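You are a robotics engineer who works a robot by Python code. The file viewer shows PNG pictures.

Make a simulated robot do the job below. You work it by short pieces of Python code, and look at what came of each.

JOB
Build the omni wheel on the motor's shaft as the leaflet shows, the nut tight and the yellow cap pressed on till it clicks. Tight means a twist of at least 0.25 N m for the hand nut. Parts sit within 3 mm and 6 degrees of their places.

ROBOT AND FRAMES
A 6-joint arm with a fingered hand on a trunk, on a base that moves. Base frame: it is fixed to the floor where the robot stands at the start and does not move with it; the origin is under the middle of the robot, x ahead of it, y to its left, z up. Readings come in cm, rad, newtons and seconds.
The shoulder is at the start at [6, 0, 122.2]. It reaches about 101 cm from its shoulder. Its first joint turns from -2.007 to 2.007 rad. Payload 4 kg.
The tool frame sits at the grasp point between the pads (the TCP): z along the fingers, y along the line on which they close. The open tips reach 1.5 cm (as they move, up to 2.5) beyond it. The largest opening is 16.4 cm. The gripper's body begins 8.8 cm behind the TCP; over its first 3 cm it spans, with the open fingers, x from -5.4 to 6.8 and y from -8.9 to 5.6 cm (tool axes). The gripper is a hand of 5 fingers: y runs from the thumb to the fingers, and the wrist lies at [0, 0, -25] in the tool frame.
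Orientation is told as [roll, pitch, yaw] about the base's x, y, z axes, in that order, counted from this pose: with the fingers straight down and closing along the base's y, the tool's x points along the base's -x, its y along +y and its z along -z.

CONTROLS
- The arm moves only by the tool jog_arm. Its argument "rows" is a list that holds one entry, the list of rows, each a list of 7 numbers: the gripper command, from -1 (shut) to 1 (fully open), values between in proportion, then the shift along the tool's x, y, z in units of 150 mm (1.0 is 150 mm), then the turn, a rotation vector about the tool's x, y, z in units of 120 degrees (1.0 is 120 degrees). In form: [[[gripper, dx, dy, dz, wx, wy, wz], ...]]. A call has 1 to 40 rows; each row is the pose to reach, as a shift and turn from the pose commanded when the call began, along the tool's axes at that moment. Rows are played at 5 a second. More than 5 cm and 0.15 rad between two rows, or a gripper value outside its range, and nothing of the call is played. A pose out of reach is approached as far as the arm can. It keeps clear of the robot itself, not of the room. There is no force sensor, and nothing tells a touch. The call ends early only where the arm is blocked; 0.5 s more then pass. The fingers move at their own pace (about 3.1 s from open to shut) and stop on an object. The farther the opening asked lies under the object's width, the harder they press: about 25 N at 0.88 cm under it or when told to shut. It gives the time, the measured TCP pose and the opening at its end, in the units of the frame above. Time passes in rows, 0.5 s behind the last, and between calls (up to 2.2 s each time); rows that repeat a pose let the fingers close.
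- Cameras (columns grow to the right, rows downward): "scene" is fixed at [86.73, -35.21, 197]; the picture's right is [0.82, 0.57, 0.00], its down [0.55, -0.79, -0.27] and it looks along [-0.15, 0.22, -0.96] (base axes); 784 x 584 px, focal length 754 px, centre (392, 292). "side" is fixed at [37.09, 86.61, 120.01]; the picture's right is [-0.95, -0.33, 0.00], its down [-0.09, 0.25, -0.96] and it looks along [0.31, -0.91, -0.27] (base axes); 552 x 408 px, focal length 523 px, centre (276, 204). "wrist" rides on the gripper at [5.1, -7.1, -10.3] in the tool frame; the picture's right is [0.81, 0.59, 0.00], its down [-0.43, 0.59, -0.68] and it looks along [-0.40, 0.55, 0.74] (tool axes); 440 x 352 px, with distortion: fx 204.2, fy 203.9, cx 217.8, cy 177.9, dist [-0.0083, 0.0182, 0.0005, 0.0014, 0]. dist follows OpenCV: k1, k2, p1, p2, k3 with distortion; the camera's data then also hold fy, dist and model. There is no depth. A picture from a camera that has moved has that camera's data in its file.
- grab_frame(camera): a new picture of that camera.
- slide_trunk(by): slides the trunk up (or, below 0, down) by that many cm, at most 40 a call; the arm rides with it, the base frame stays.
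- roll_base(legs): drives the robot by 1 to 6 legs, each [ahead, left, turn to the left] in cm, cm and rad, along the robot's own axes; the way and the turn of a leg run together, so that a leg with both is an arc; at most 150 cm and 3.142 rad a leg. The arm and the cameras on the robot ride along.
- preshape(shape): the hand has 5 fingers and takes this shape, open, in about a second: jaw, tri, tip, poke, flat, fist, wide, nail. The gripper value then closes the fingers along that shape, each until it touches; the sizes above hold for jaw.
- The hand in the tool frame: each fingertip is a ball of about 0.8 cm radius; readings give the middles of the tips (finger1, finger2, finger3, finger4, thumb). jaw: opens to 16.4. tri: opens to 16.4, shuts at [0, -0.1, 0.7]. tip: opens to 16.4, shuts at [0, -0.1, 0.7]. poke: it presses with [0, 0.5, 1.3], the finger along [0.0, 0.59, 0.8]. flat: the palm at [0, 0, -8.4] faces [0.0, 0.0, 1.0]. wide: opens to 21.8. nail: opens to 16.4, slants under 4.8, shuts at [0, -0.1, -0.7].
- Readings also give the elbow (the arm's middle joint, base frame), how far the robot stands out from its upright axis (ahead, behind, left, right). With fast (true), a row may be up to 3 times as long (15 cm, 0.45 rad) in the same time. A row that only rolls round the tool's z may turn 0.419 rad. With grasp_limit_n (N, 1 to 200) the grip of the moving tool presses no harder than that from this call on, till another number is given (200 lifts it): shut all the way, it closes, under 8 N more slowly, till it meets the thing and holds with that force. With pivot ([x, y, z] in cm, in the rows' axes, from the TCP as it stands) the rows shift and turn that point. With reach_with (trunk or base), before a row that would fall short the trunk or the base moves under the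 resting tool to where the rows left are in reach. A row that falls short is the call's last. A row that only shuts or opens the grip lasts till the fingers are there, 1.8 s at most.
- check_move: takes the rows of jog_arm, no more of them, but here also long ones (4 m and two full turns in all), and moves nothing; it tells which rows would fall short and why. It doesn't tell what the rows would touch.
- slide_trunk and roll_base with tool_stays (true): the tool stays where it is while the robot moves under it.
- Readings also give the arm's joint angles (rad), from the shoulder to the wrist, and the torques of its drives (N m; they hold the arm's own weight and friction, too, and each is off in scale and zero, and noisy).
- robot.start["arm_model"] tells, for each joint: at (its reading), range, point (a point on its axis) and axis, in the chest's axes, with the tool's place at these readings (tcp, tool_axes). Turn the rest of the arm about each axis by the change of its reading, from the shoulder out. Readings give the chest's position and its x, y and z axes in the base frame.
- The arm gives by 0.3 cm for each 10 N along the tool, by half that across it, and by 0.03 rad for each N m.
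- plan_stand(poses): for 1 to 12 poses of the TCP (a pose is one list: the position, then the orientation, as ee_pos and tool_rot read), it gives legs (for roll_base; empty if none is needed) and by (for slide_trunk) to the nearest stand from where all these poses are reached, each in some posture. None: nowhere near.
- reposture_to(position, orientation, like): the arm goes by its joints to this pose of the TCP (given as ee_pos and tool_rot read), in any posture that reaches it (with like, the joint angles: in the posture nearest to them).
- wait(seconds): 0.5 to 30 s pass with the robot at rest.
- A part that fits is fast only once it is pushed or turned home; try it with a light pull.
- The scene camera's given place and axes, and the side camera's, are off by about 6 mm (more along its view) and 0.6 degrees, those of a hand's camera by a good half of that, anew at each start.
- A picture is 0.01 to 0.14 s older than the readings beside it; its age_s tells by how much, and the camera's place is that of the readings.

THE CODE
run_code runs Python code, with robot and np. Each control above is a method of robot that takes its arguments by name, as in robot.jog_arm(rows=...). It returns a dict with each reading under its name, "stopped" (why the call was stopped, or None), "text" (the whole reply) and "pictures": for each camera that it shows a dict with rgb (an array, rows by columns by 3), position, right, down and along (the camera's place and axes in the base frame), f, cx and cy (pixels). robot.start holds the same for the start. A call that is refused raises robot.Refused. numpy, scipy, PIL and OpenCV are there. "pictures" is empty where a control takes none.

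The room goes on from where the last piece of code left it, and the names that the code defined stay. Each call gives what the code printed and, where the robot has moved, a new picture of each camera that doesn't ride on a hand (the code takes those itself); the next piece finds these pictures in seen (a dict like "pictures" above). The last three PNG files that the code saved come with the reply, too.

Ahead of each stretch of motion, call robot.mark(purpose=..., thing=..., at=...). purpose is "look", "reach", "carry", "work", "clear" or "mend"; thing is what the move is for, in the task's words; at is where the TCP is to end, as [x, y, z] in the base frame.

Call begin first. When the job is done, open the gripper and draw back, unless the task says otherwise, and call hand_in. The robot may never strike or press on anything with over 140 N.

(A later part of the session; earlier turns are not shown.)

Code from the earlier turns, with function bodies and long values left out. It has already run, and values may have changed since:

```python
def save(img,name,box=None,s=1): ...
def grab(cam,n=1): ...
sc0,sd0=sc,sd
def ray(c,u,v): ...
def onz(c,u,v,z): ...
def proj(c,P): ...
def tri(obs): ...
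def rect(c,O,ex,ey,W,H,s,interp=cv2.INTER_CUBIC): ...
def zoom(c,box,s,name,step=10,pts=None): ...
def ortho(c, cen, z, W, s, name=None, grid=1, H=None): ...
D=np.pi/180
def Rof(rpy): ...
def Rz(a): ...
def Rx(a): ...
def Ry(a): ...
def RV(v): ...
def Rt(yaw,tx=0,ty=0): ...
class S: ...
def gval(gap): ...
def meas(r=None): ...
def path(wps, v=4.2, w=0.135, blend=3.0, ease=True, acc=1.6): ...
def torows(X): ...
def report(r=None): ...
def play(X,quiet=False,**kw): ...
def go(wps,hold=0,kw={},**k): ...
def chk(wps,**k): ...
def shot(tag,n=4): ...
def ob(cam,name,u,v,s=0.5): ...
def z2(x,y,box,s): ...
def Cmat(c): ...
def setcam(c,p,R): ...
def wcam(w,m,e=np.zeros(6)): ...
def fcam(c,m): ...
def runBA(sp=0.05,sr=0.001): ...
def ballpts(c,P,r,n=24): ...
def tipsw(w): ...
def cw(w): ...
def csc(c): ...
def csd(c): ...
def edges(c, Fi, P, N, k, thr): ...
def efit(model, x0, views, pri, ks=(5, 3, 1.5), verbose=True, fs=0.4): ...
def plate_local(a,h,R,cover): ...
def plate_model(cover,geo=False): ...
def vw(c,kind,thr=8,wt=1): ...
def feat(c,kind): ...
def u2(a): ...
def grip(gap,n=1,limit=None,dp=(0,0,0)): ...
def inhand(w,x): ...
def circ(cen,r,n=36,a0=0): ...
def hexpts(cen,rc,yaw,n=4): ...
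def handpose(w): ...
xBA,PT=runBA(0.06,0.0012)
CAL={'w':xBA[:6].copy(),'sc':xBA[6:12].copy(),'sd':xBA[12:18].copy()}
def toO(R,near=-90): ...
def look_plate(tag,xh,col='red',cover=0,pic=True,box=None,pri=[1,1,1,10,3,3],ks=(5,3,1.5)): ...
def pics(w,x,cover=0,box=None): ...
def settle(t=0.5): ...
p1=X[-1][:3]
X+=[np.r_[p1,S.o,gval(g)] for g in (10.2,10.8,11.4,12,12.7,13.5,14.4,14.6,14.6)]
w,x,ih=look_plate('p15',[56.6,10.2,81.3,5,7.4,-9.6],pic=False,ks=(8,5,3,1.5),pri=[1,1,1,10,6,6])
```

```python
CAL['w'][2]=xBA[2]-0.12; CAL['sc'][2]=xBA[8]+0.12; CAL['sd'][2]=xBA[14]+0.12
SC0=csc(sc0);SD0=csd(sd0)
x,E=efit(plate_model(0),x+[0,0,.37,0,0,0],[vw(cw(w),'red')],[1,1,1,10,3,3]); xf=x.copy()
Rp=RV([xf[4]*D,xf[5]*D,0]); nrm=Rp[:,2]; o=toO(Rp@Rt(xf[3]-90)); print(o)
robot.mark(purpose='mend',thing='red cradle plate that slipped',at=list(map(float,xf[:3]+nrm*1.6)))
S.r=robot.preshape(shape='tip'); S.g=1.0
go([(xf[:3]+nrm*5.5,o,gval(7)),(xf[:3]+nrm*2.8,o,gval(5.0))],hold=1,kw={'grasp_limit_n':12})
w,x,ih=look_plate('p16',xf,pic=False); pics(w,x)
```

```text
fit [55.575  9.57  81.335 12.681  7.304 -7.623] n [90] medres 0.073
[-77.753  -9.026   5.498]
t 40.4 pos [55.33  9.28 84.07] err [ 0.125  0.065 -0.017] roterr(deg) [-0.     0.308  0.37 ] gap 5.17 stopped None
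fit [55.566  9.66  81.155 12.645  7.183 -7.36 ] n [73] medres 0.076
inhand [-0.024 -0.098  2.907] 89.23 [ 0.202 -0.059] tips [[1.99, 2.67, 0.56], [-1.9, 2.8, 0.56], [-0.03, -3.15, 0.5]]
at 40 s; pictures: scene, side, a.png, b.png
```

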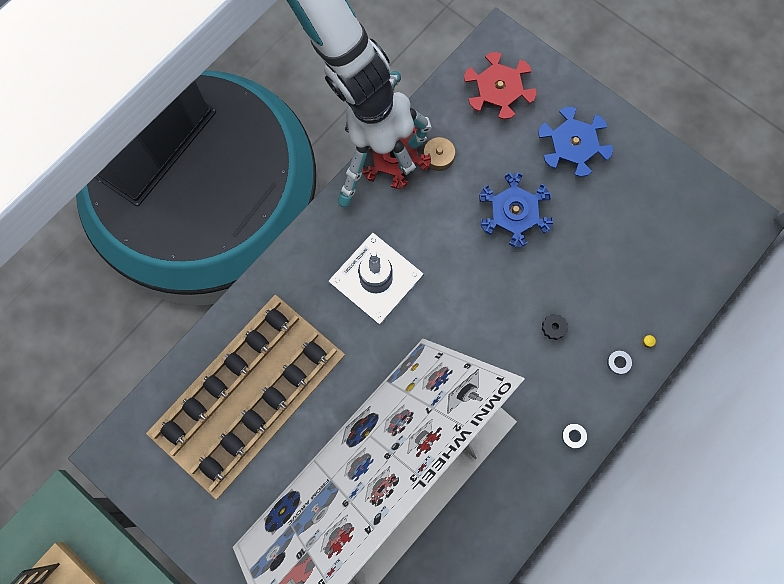

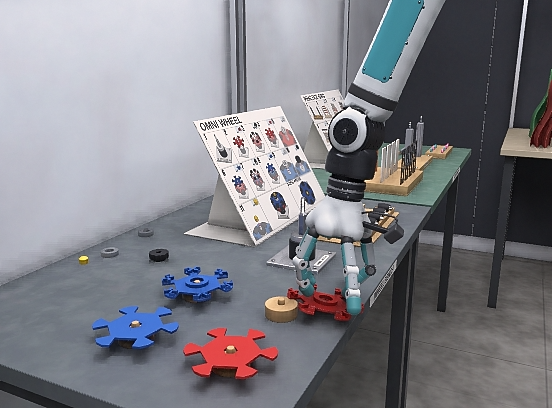

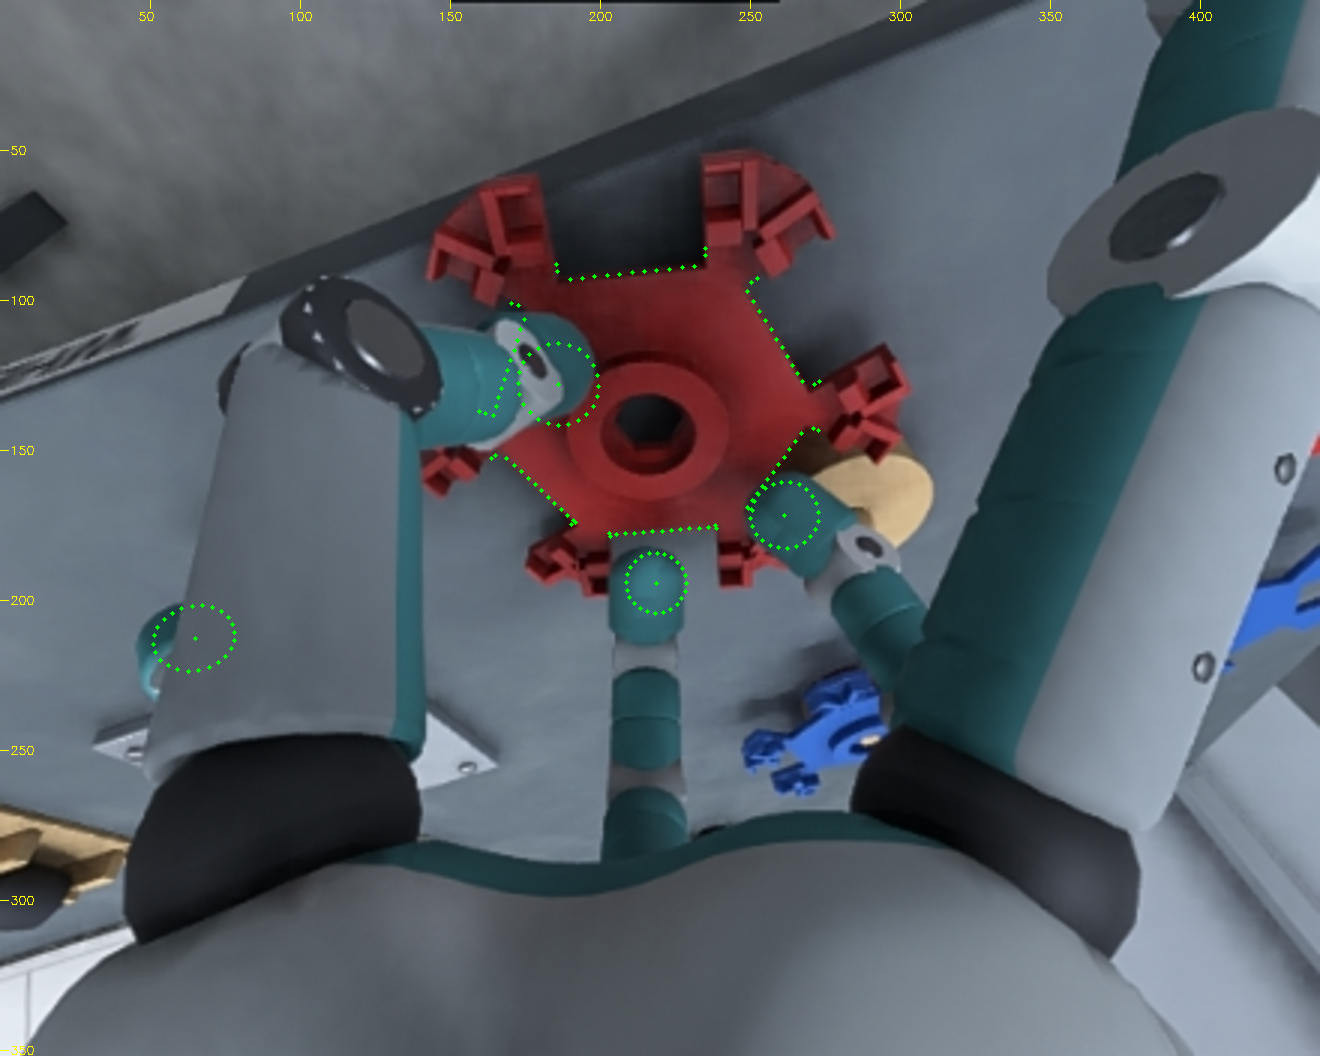

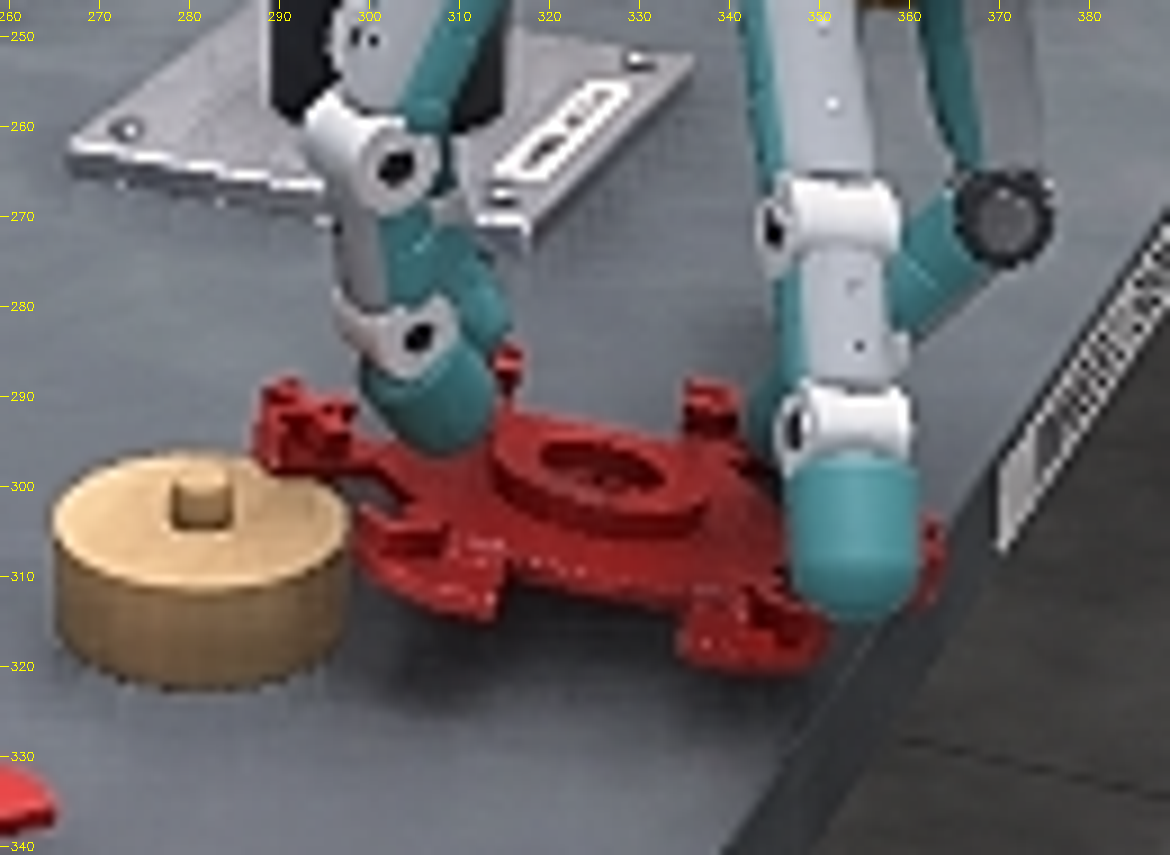

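```python
R=Rt(*S.o)
go([(S.p+R@np.array([-.02,-.08,2.907-1.48]),S.o,S.g,0.6)])
w,x,ih=look_plate('p17',x,pic=False); print(S.r['joint torques'],S.log[-2][3]['joint torques'])
grip(0,1,6)
settle(0.5)
w,x,ih=look_plate('p18',x,pic=False); pics(w,x); print(S.r['joint torques'])
```

```text
t 41.5 pos [55.35  9.31 82.85] err [ 0.029 -0.05   0.18 ] roterr(deg) [-0.102 -0.009 -0.059] gap 5.18 stopped None
fit [55.455  9.614 81.223 12.55   7.295 -7.244] n [59] medres 0.109
inhand [ 0.06  -0.191  1.748] 89.55 [-0.178  0.457] tips [[1.87, 2.58, 0.58], [-1.91, 2.66, 0.58], [0.01, -3.28, 0.62]]
[-1.66, -16.19, 1.79, -3.24, 0.05, 0.12, 0.06] [-0.86, -20.16, 1.56, -4.7, 0.12, -0.09, -0.05]
t 42.2 pos [55.4   9.45 82.96] err [0.079 0.09  0.29 ] roterr(deg) [-0.102 -0.008 -0.231] gap 3.8 stopped None
[[11.28, -3.63, -1.06], [1.61, 2.29, 0.64], [-1.62, 2.12, 0.58], [-11.31, -3.78, -1.1], [0.03, -2.7, 0.67]]
t 42.7 pos [55.59  9.32 82.99] err [ 0.269 -0.04   0.32 ] roterr(deg) [-0.076 -0.12  -0.241] gap 3.6 stopped None
[[11.28, -3.63, -1.06], [1.52, 2.04, 0.65], [-1.26, 1.81, 0.61], [-11.31, -3.78, -1.1], [-0.02, -2.78, 0.7]]
fit [55.584  9.603 81.189 12.47   7.303 -7.799] n [57] medres 0.089
inhand [ 0.036 -0.271  1.785] 89.57 [-0.068 -0.098] tips [[1.52, 2.04, 0.65], [-1.26, 1.81, 0.61], [-0.02, -2.78, 0.7]]
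[-1.59, -14.99, 1.52, -2.34, 0.05, 0.07, -0.08]
at 43 s; pictures: scene, side, a.png, b.png
```

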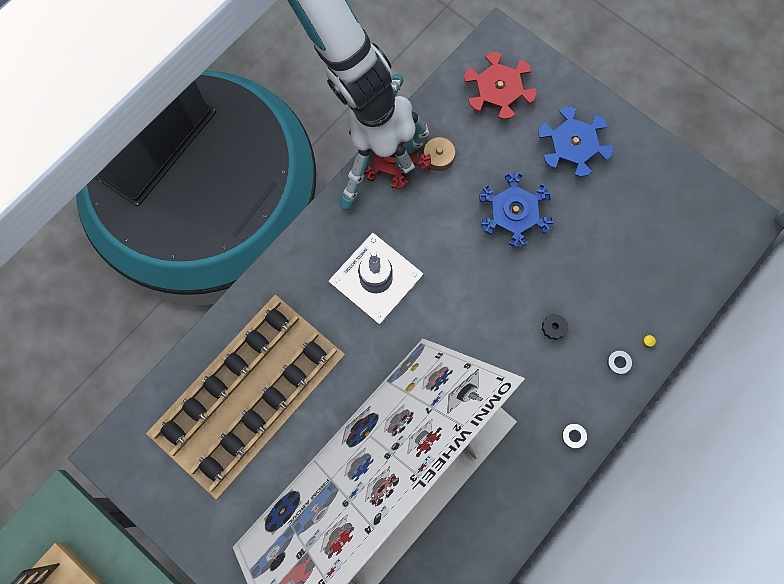

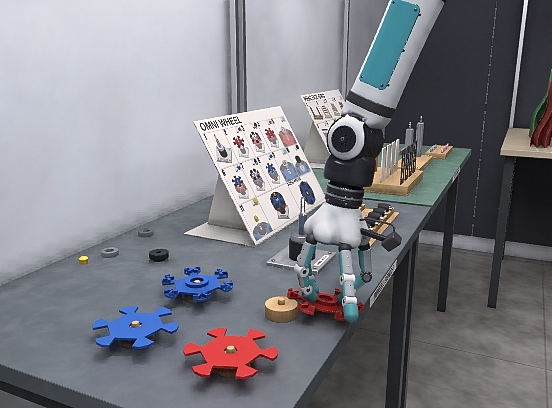

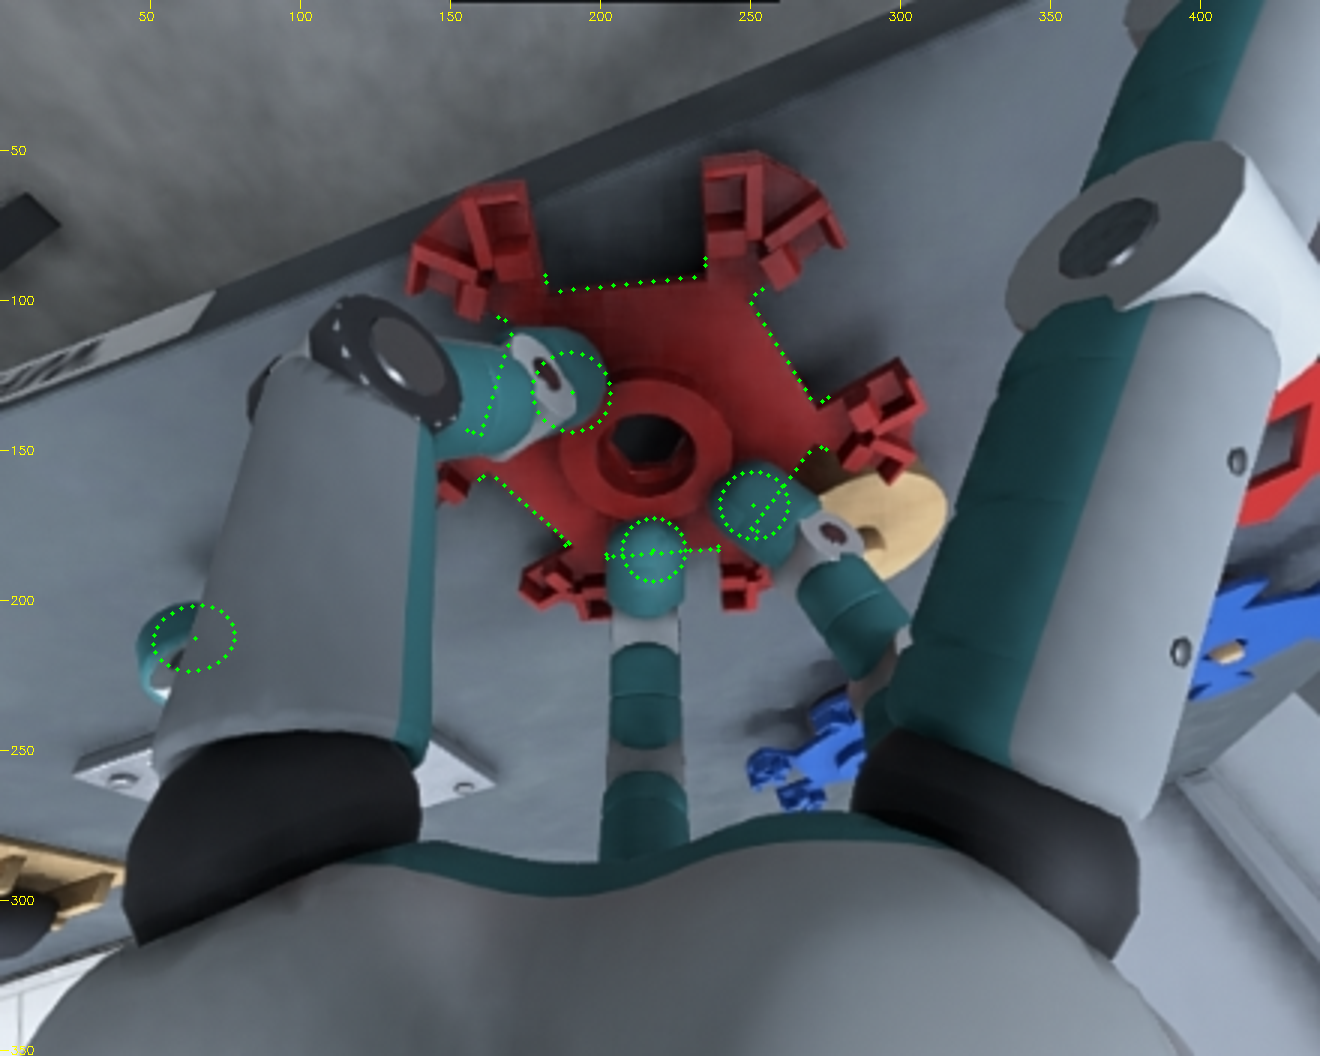

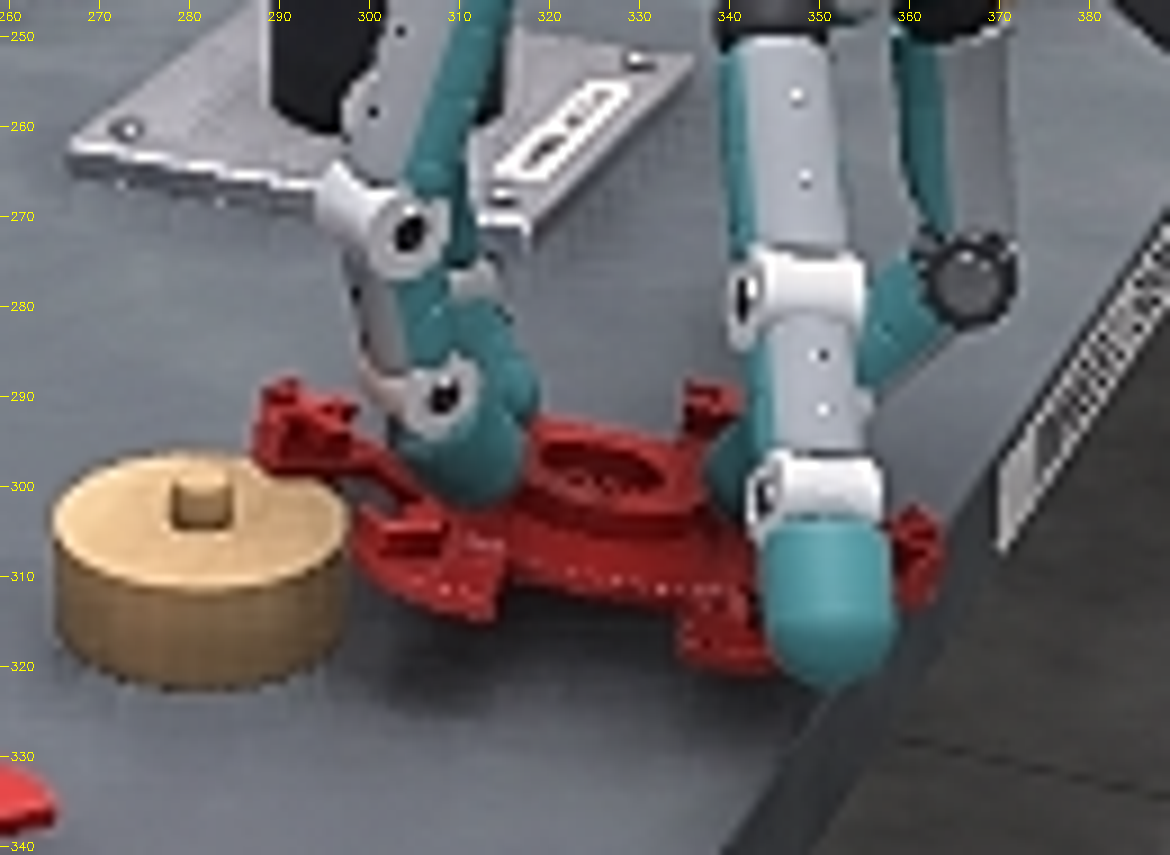

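```python
go([(S.p-Rt(*S.o)[:,2]*1.2,S.o,S.g,0.4)])
w,x,ih=look_plate('p19',[0.03,-.27,1.8,89.6],pic=False,ks=(8,5,3,1.5)); pics(w,x); print(S.r['joint torques'])
```

```text
t 44.0 pos [55.24  9.23 83.81] err [ 0.078  0.022 -0.04 ] roterr(deg) [-0.097  0.227 -0.209] gap 2.72 stopped None
fit [55.278  9.554 81.229 12.248  6.994 -7.389] n [57] medres 0.088
inhand [-0.044 -0.308  2.587] 89.35 [0.219 0.068] tips [[1.22, 1.67, 0.59], [-1.21, 1.52, 0.63], [0.02, -2.15, 0.65]]
[-0.71, -20.83, 1.68, -4.41, 0.13, -0.07, -0.09]
at 45 s; pictures: scene, side, a.png, b.png
```

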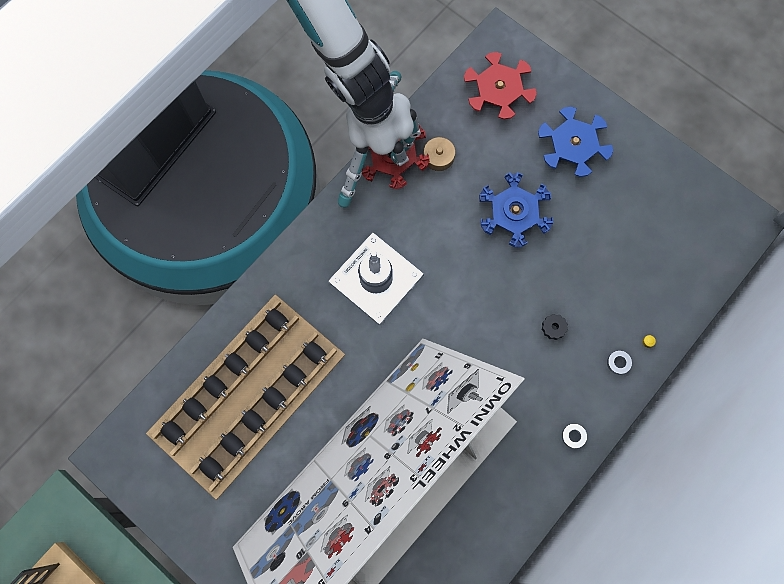

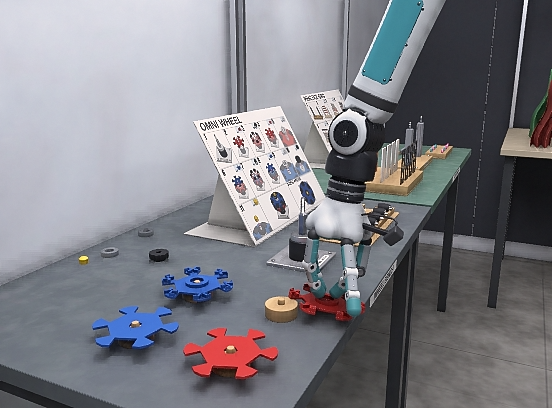

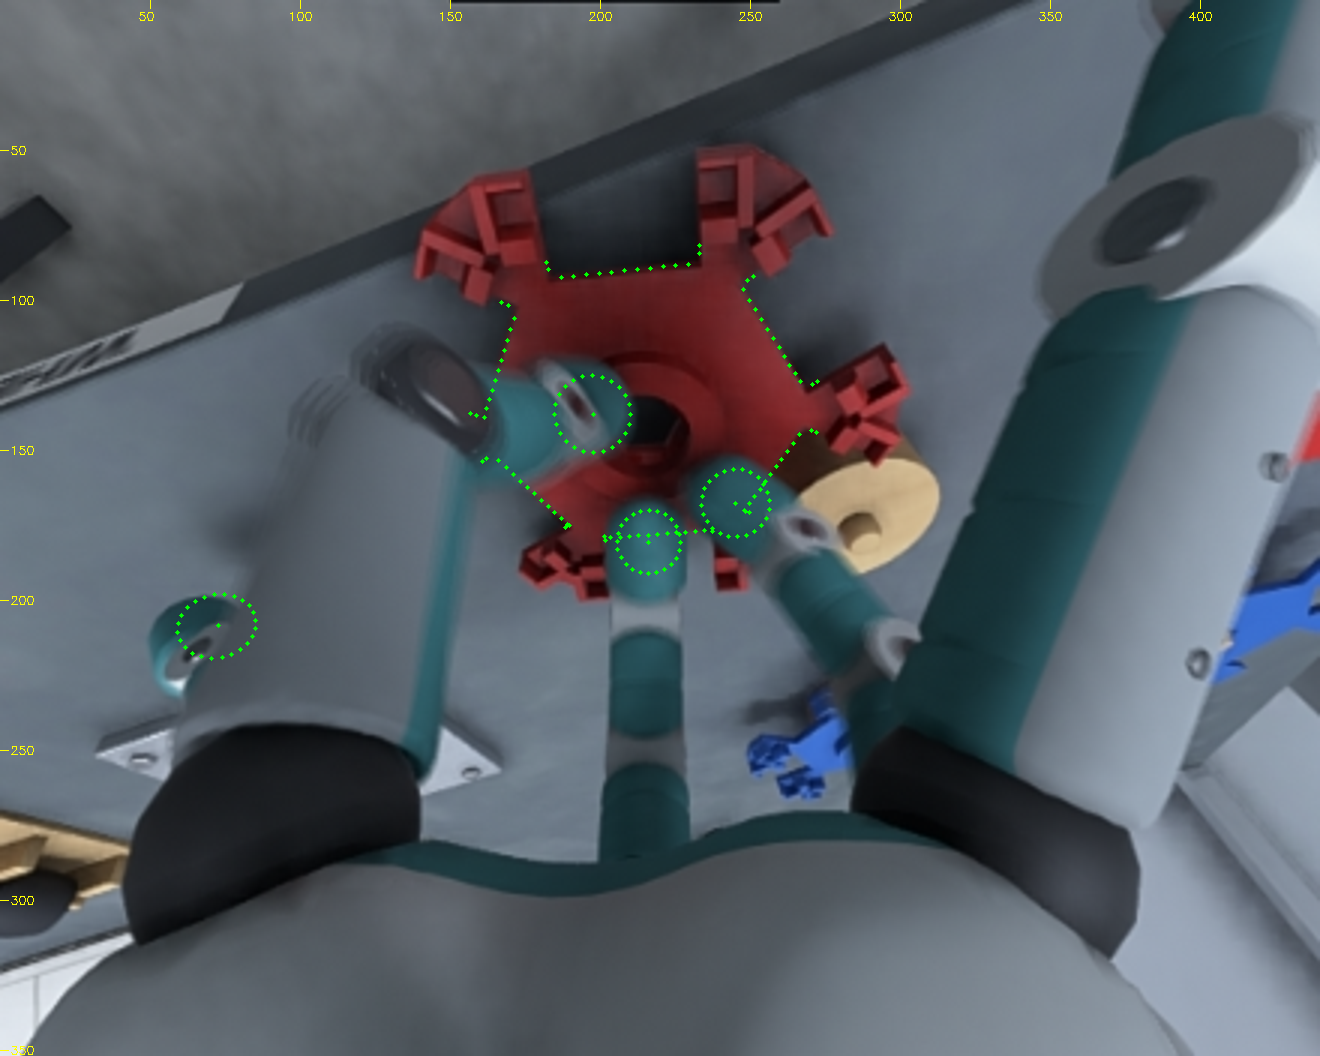

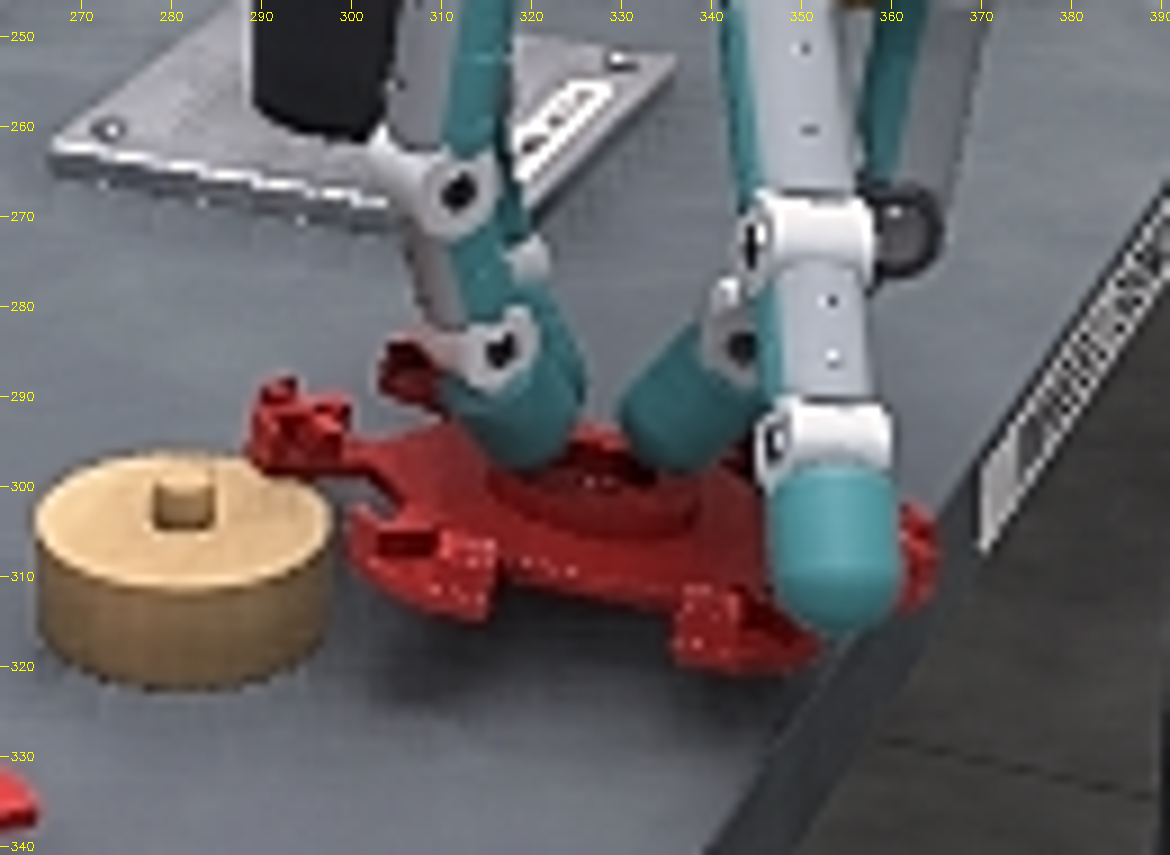

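```python
xf=np.array([55.4,9.56,81.22,12.3,7.1,-7.5])
Rp=RV([xf[4]*D,xf[5]*D,0]); nrm=Rp[:,2]; o=toO(Rp@Rt(xf[3]+12),0); print(o)
Hc=xf[:3]+Rp@(0.3*u2(xf[3]+30))
robot.mark(purpose='mend',thing='red cradle plate that slipped',at=list(map(float,Hc+nrm*.9)))
go([(S.p+nrm*3,(S.o*.85+o*.15),gval(4)),(Hc+nrm*5.5,o,gval(14.8)),(Hc+nrm*3.5,o,gval(14.8))],hold=2,kw={'grasp_limit_n':12})
w,x,ih=look_plate('p20',xf,pic=False); pics(w,x)
```

```text
[24.588 -3.368 -9.769]
t 49.3 pos [55.21  9.36 84.75] err [0.047 0.033 0.033] roterr(deg) [0.047 0.221 0.021] gap 11.11 stopped None
fit [55.414  9.708 81.258 12.224  6.155 -7.709] n [87] medres 0.1
inhand [ 0.234 -0.012  3.485] -11.81 [-0.05   1.077] tips [[3.63, 5.1, 0.71], [-3.75, 5.1, 0.68], [-0.03, -6.36, 0.76]]
at 50 s; pictures: scene, side, a.png, b.png
```

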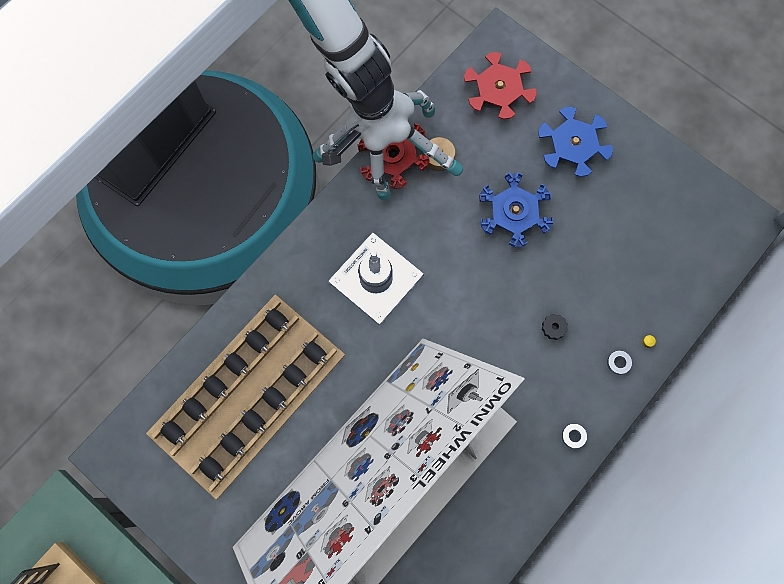

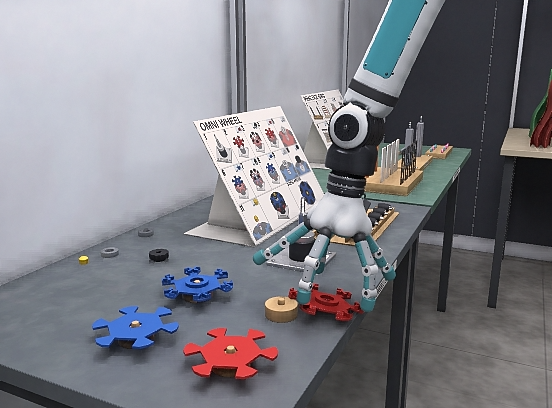

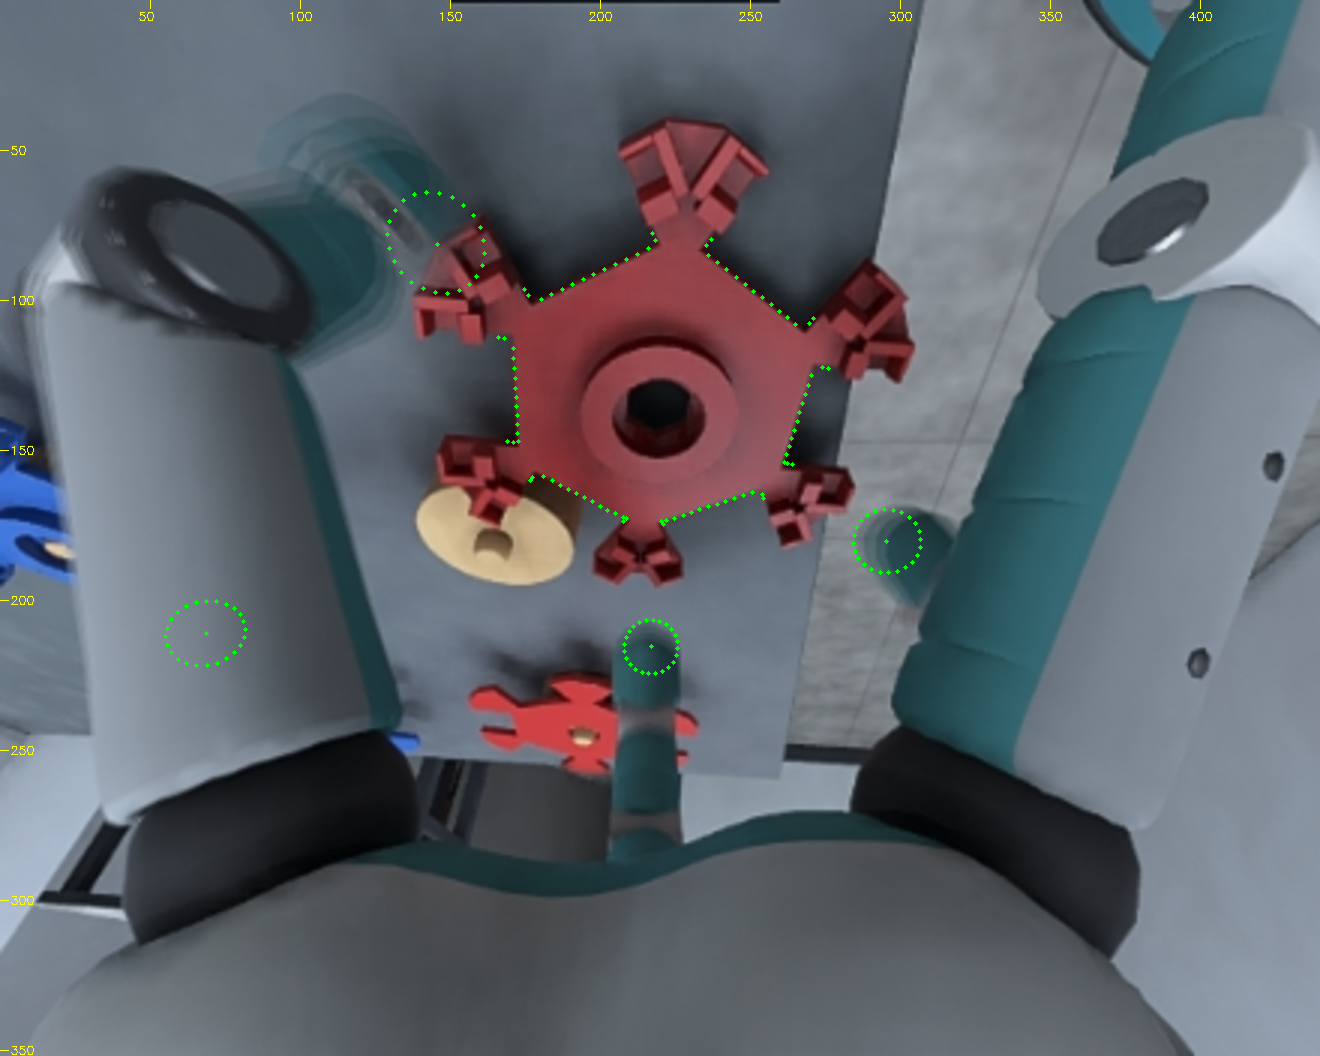

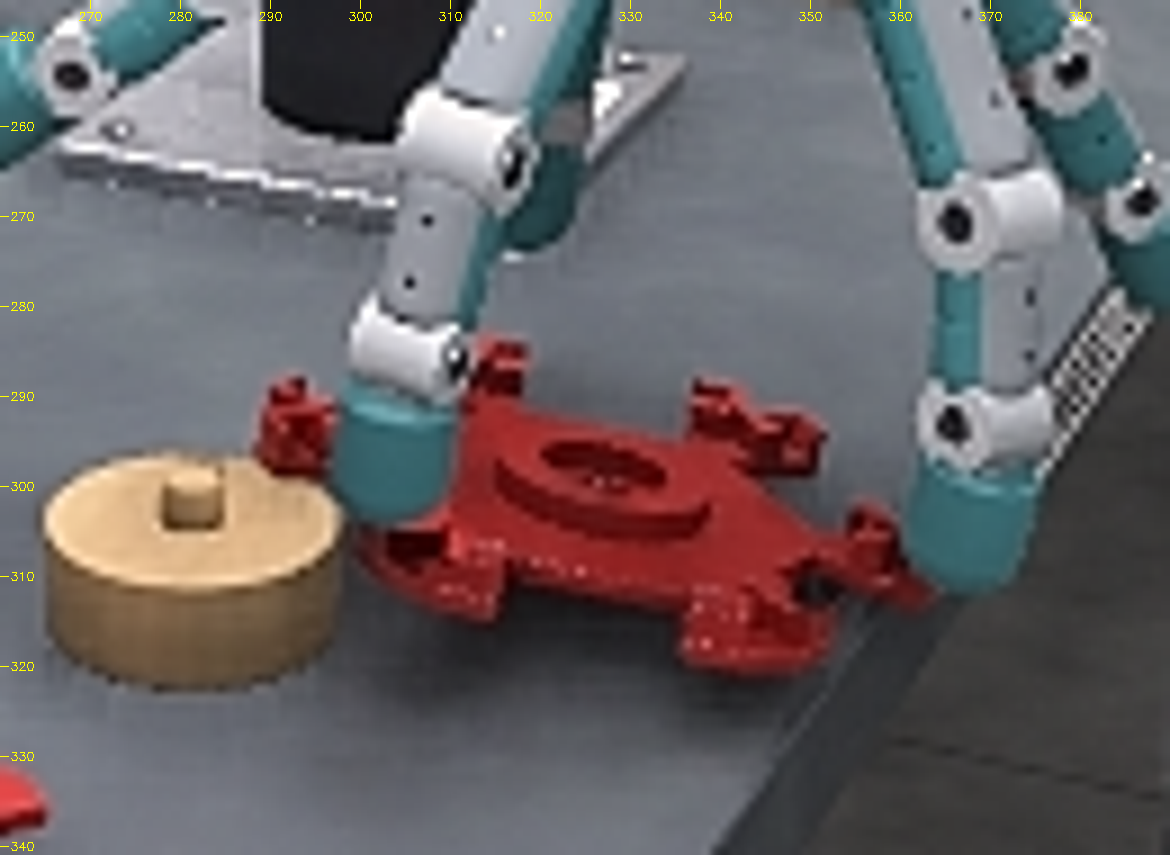

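```python
R=Rt(*S.o)
go([(S.p+R@np.array([0,0,2.58]),S.o,S.g,1.0)])
w,x,ih=look_plate('p21',x,pic=False); print(S.r['joint torques'],S.log[-2][3]['joint torques'])
grip(10.6,1,8)
settle(0.6)
w,x,ih=look_plate('p22',x,pic=False); pics(w,x); print(S.r['joint torques'])
```

```text
t 50.8 pos [55.46  9.78 82.05] err [-0.039  0.135 -0.129] roterr(deg) [0.    0.326 0.021] gap 14.82 stopped None
fit [55.459  9.747 81.204 12.057  6.295 -7.627] n [86] medres 0.12
inhand [0.235 0.016 0.879] -11.92 [0.03  0.905] tips [[4.85, 6.59, 0.73], [-4.8, 6.56, 0.71], [-0.06, -8.22, 0.7]]
[-0.86, -21.56, 1.46, -4.31, 0.16, -0.24, -0.08] [-0.69, -20.35, 1.65, -4.49, 0.12, -0.17, -0.01]
t 52.1 pos [55.42  9.77 82.1 ] err [-0.079  0.125 -0.079] roterr(deg) [-0.005  0.198 -0.046] gap 11.82 stopped None
[[10.95, -3.55, -0.77], [3.88, 5.31, 0.66], [-3.7, 5.29, 0.7], [-10.89, -3.59, -0.69], [0.01, -6.96, 0.71]]
t 52.7 pos [55.43  9.77 82.09] err [-0.069  0.125 -0.089] roterr(deg) [-0.005  0.198 -0.046] gap 11.58 stopped None
[[9.86, -3.23, -0.08], [3.77, 5.2, 0.59], [-3.82, 5.16, 0.63], [-10.08, -3.32, -0.1], [0.01, -6.96, 0.71]]
fit [55.716  9.522 81.22  11.767  6.267 -7.543] n [86] medres 0.099
inhand [ 0.063 -0.296  0.913] -12.19 [-0.131  0.848] tips [[3.77, 5.2, 0.59], [-3.82, 5.16, 0.63], [0.01, -6.96, 0.71]]
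[-1.02, -20.79, 2.22, -4.42, 0.14, -0.14, -0.06]
at 53 s; pictures: scene, side, a.png, b.png
```

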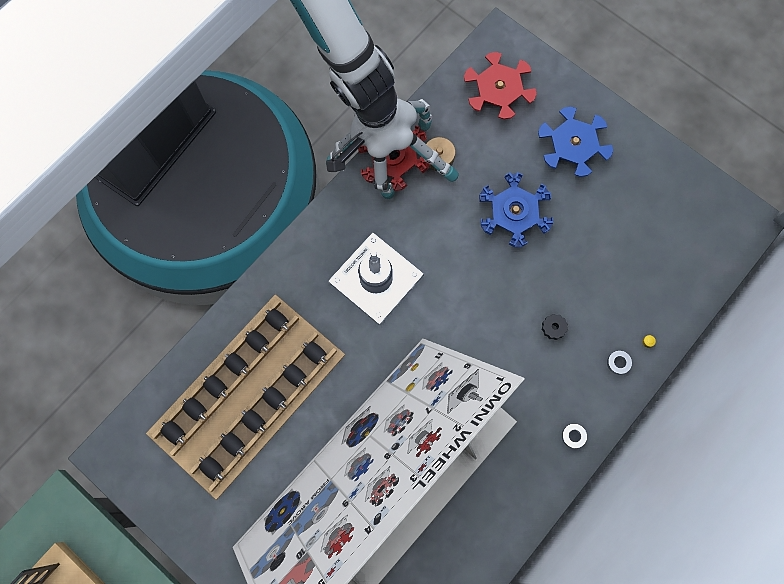

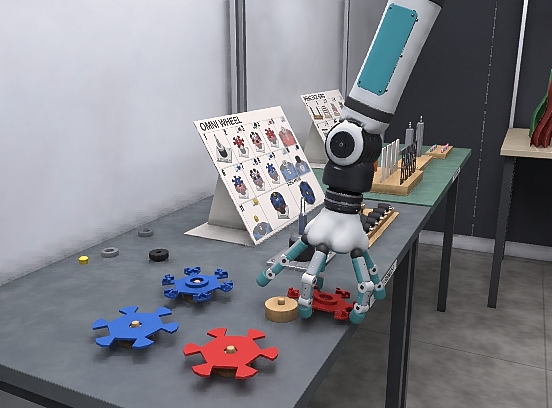

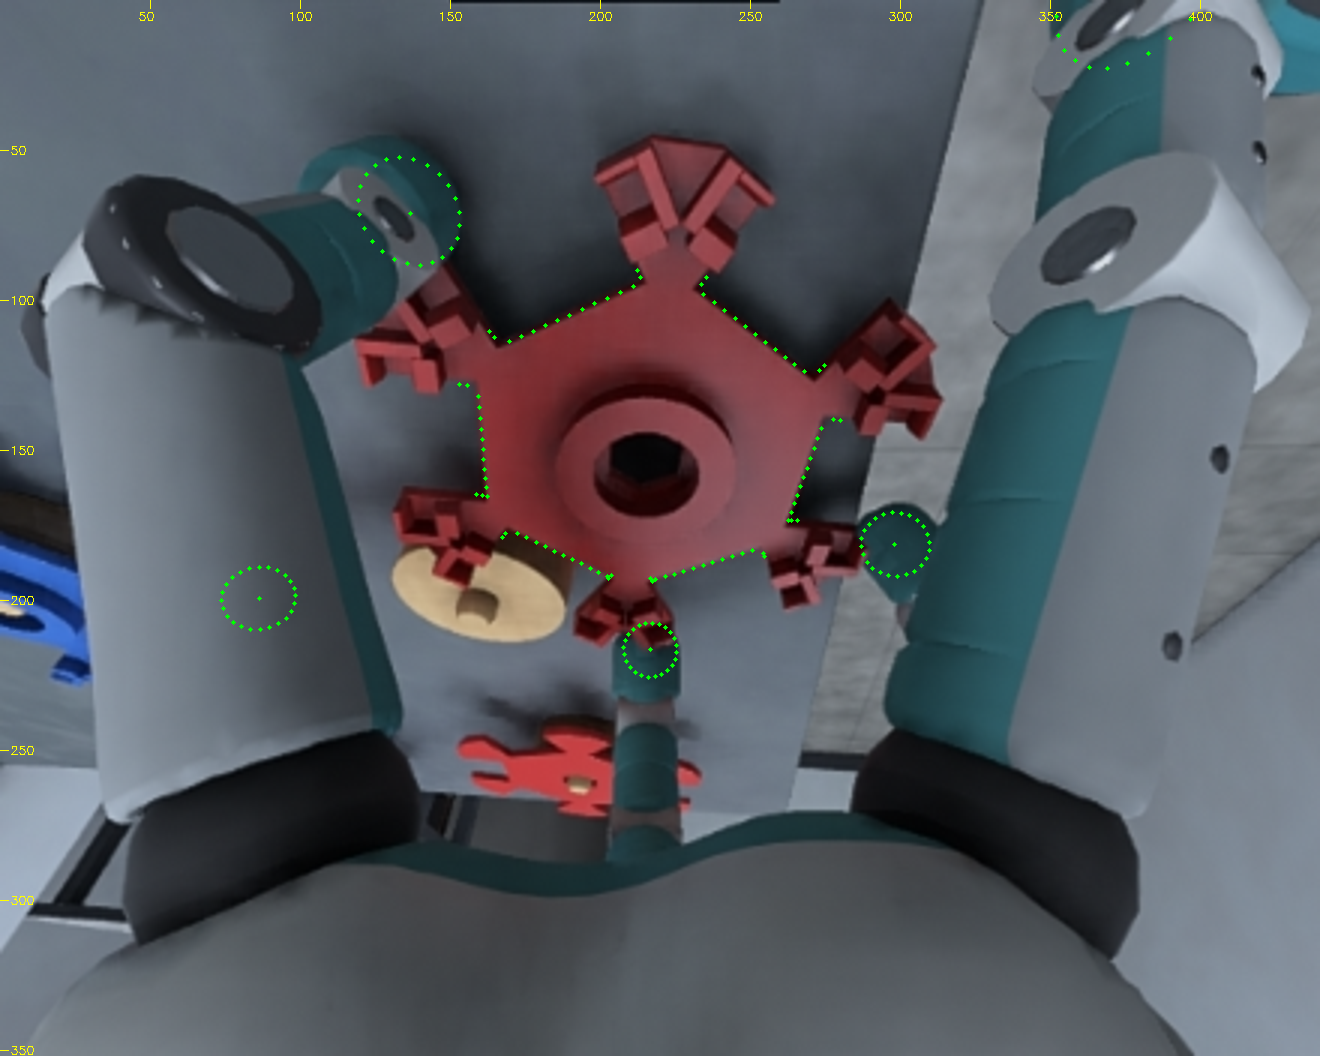

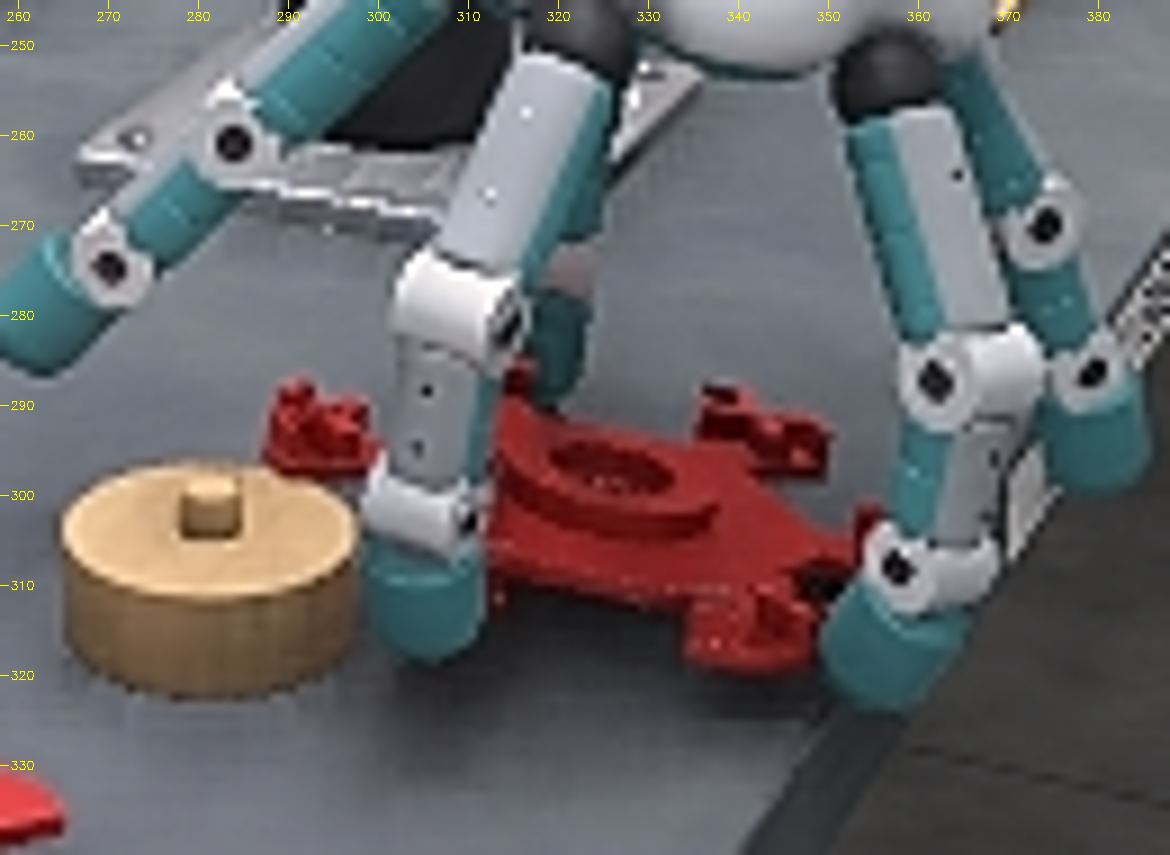

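```python
settle(1.0)
w,x,ih=look_plate('p23',x,pic=False)
settle(1.0)
w,x,ih=look_plate('p24',x,pic=False); pics(w,x); print(S.r['text'])
```

```text
t 53.7 pos [55.41  9.76 82.09] err [-0.089  0.115 -0.089] roterr(deg) [-0.051  0.303 -0.046] gap 11.57 stopped None
[[9.01, -2.86, 0.51], [3.77, 5.2, 0.59], [-3.82, 5.16, 0.63], [-9.87, -3.19, 0.11], [0.01, -6.86, 0.74]]
fit [55.627  9.518 81.278 11.696  6.235 -7.508] n [86] medres 0.085
inhand [ 0.06  -0.294  0.916] -12.3 [-0.106  0.883] tips [[3.77, 5.2, 0.59], [-3.82, 5.16, 0.63], [0.01, -6.86, 0.74]]
t 54.7 pos [55.41  9.76 82.09] err [-0.089  0.115 -0.089] roterr(deg) [-0.051  0.303 -0.046] gap 11.57 stopped None
[[9.01, -2.86, 0.51], [3.77, 5.2, 0.59], [-3.82, 5.16, 0.63], [-9.87, -3.19, 0.11], [0.01, -6.86, 0.74]]
fit [55.628  9.518 81.279 11.835  6.265 -7.503] n [86] medres 0.097
inhand [ 0.06  -0.294  0.916] -12.16 [-0.099  0.852] tips [[3.77, 5.2, 0.59], [-3.82, 5.16, 0.63], [0.01, -6.86, 0.74]]
time_s: 54.7
ee_pos: [55.41, 9.76, 82.09]
tool_rot: [0.061, -0.165, 0.418]
finger_gap: 11.57
shape: tip
fingertips: [[9.01, -2.86, 0.51], [3.77, 5.2, 0.59], [-3.82, 5.16, 0.63], [-9.87, -3.19, 0.11], [0.01, -6.86, 0.74]]
joint angles: [-0.14, 0.824, 0.0, 1.953, 0.454, 0.244, -2.29]
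joint torques: [-1.12, -20.61, 1.51, -4.98, 0.13, -0.28, -0.13]
elbow: [33.93, 3.93, 143.22]
trunk travel left (down, up): [-75.0, 24.0]
robot x, y, heading: [-0.5, 0.02, 0.0]
stands out: [66.9, 30.8, 30.8, 30.8]
chest position: [0.19, 0.15, 122.16]
chest axes: [[1.0, 0.0, -0.0017], [0.0, 1.0, -0.0011], [0.0017, 0.0011, 1.0]]
at 55 s; pictures: scene, side, a.png, b.png
```

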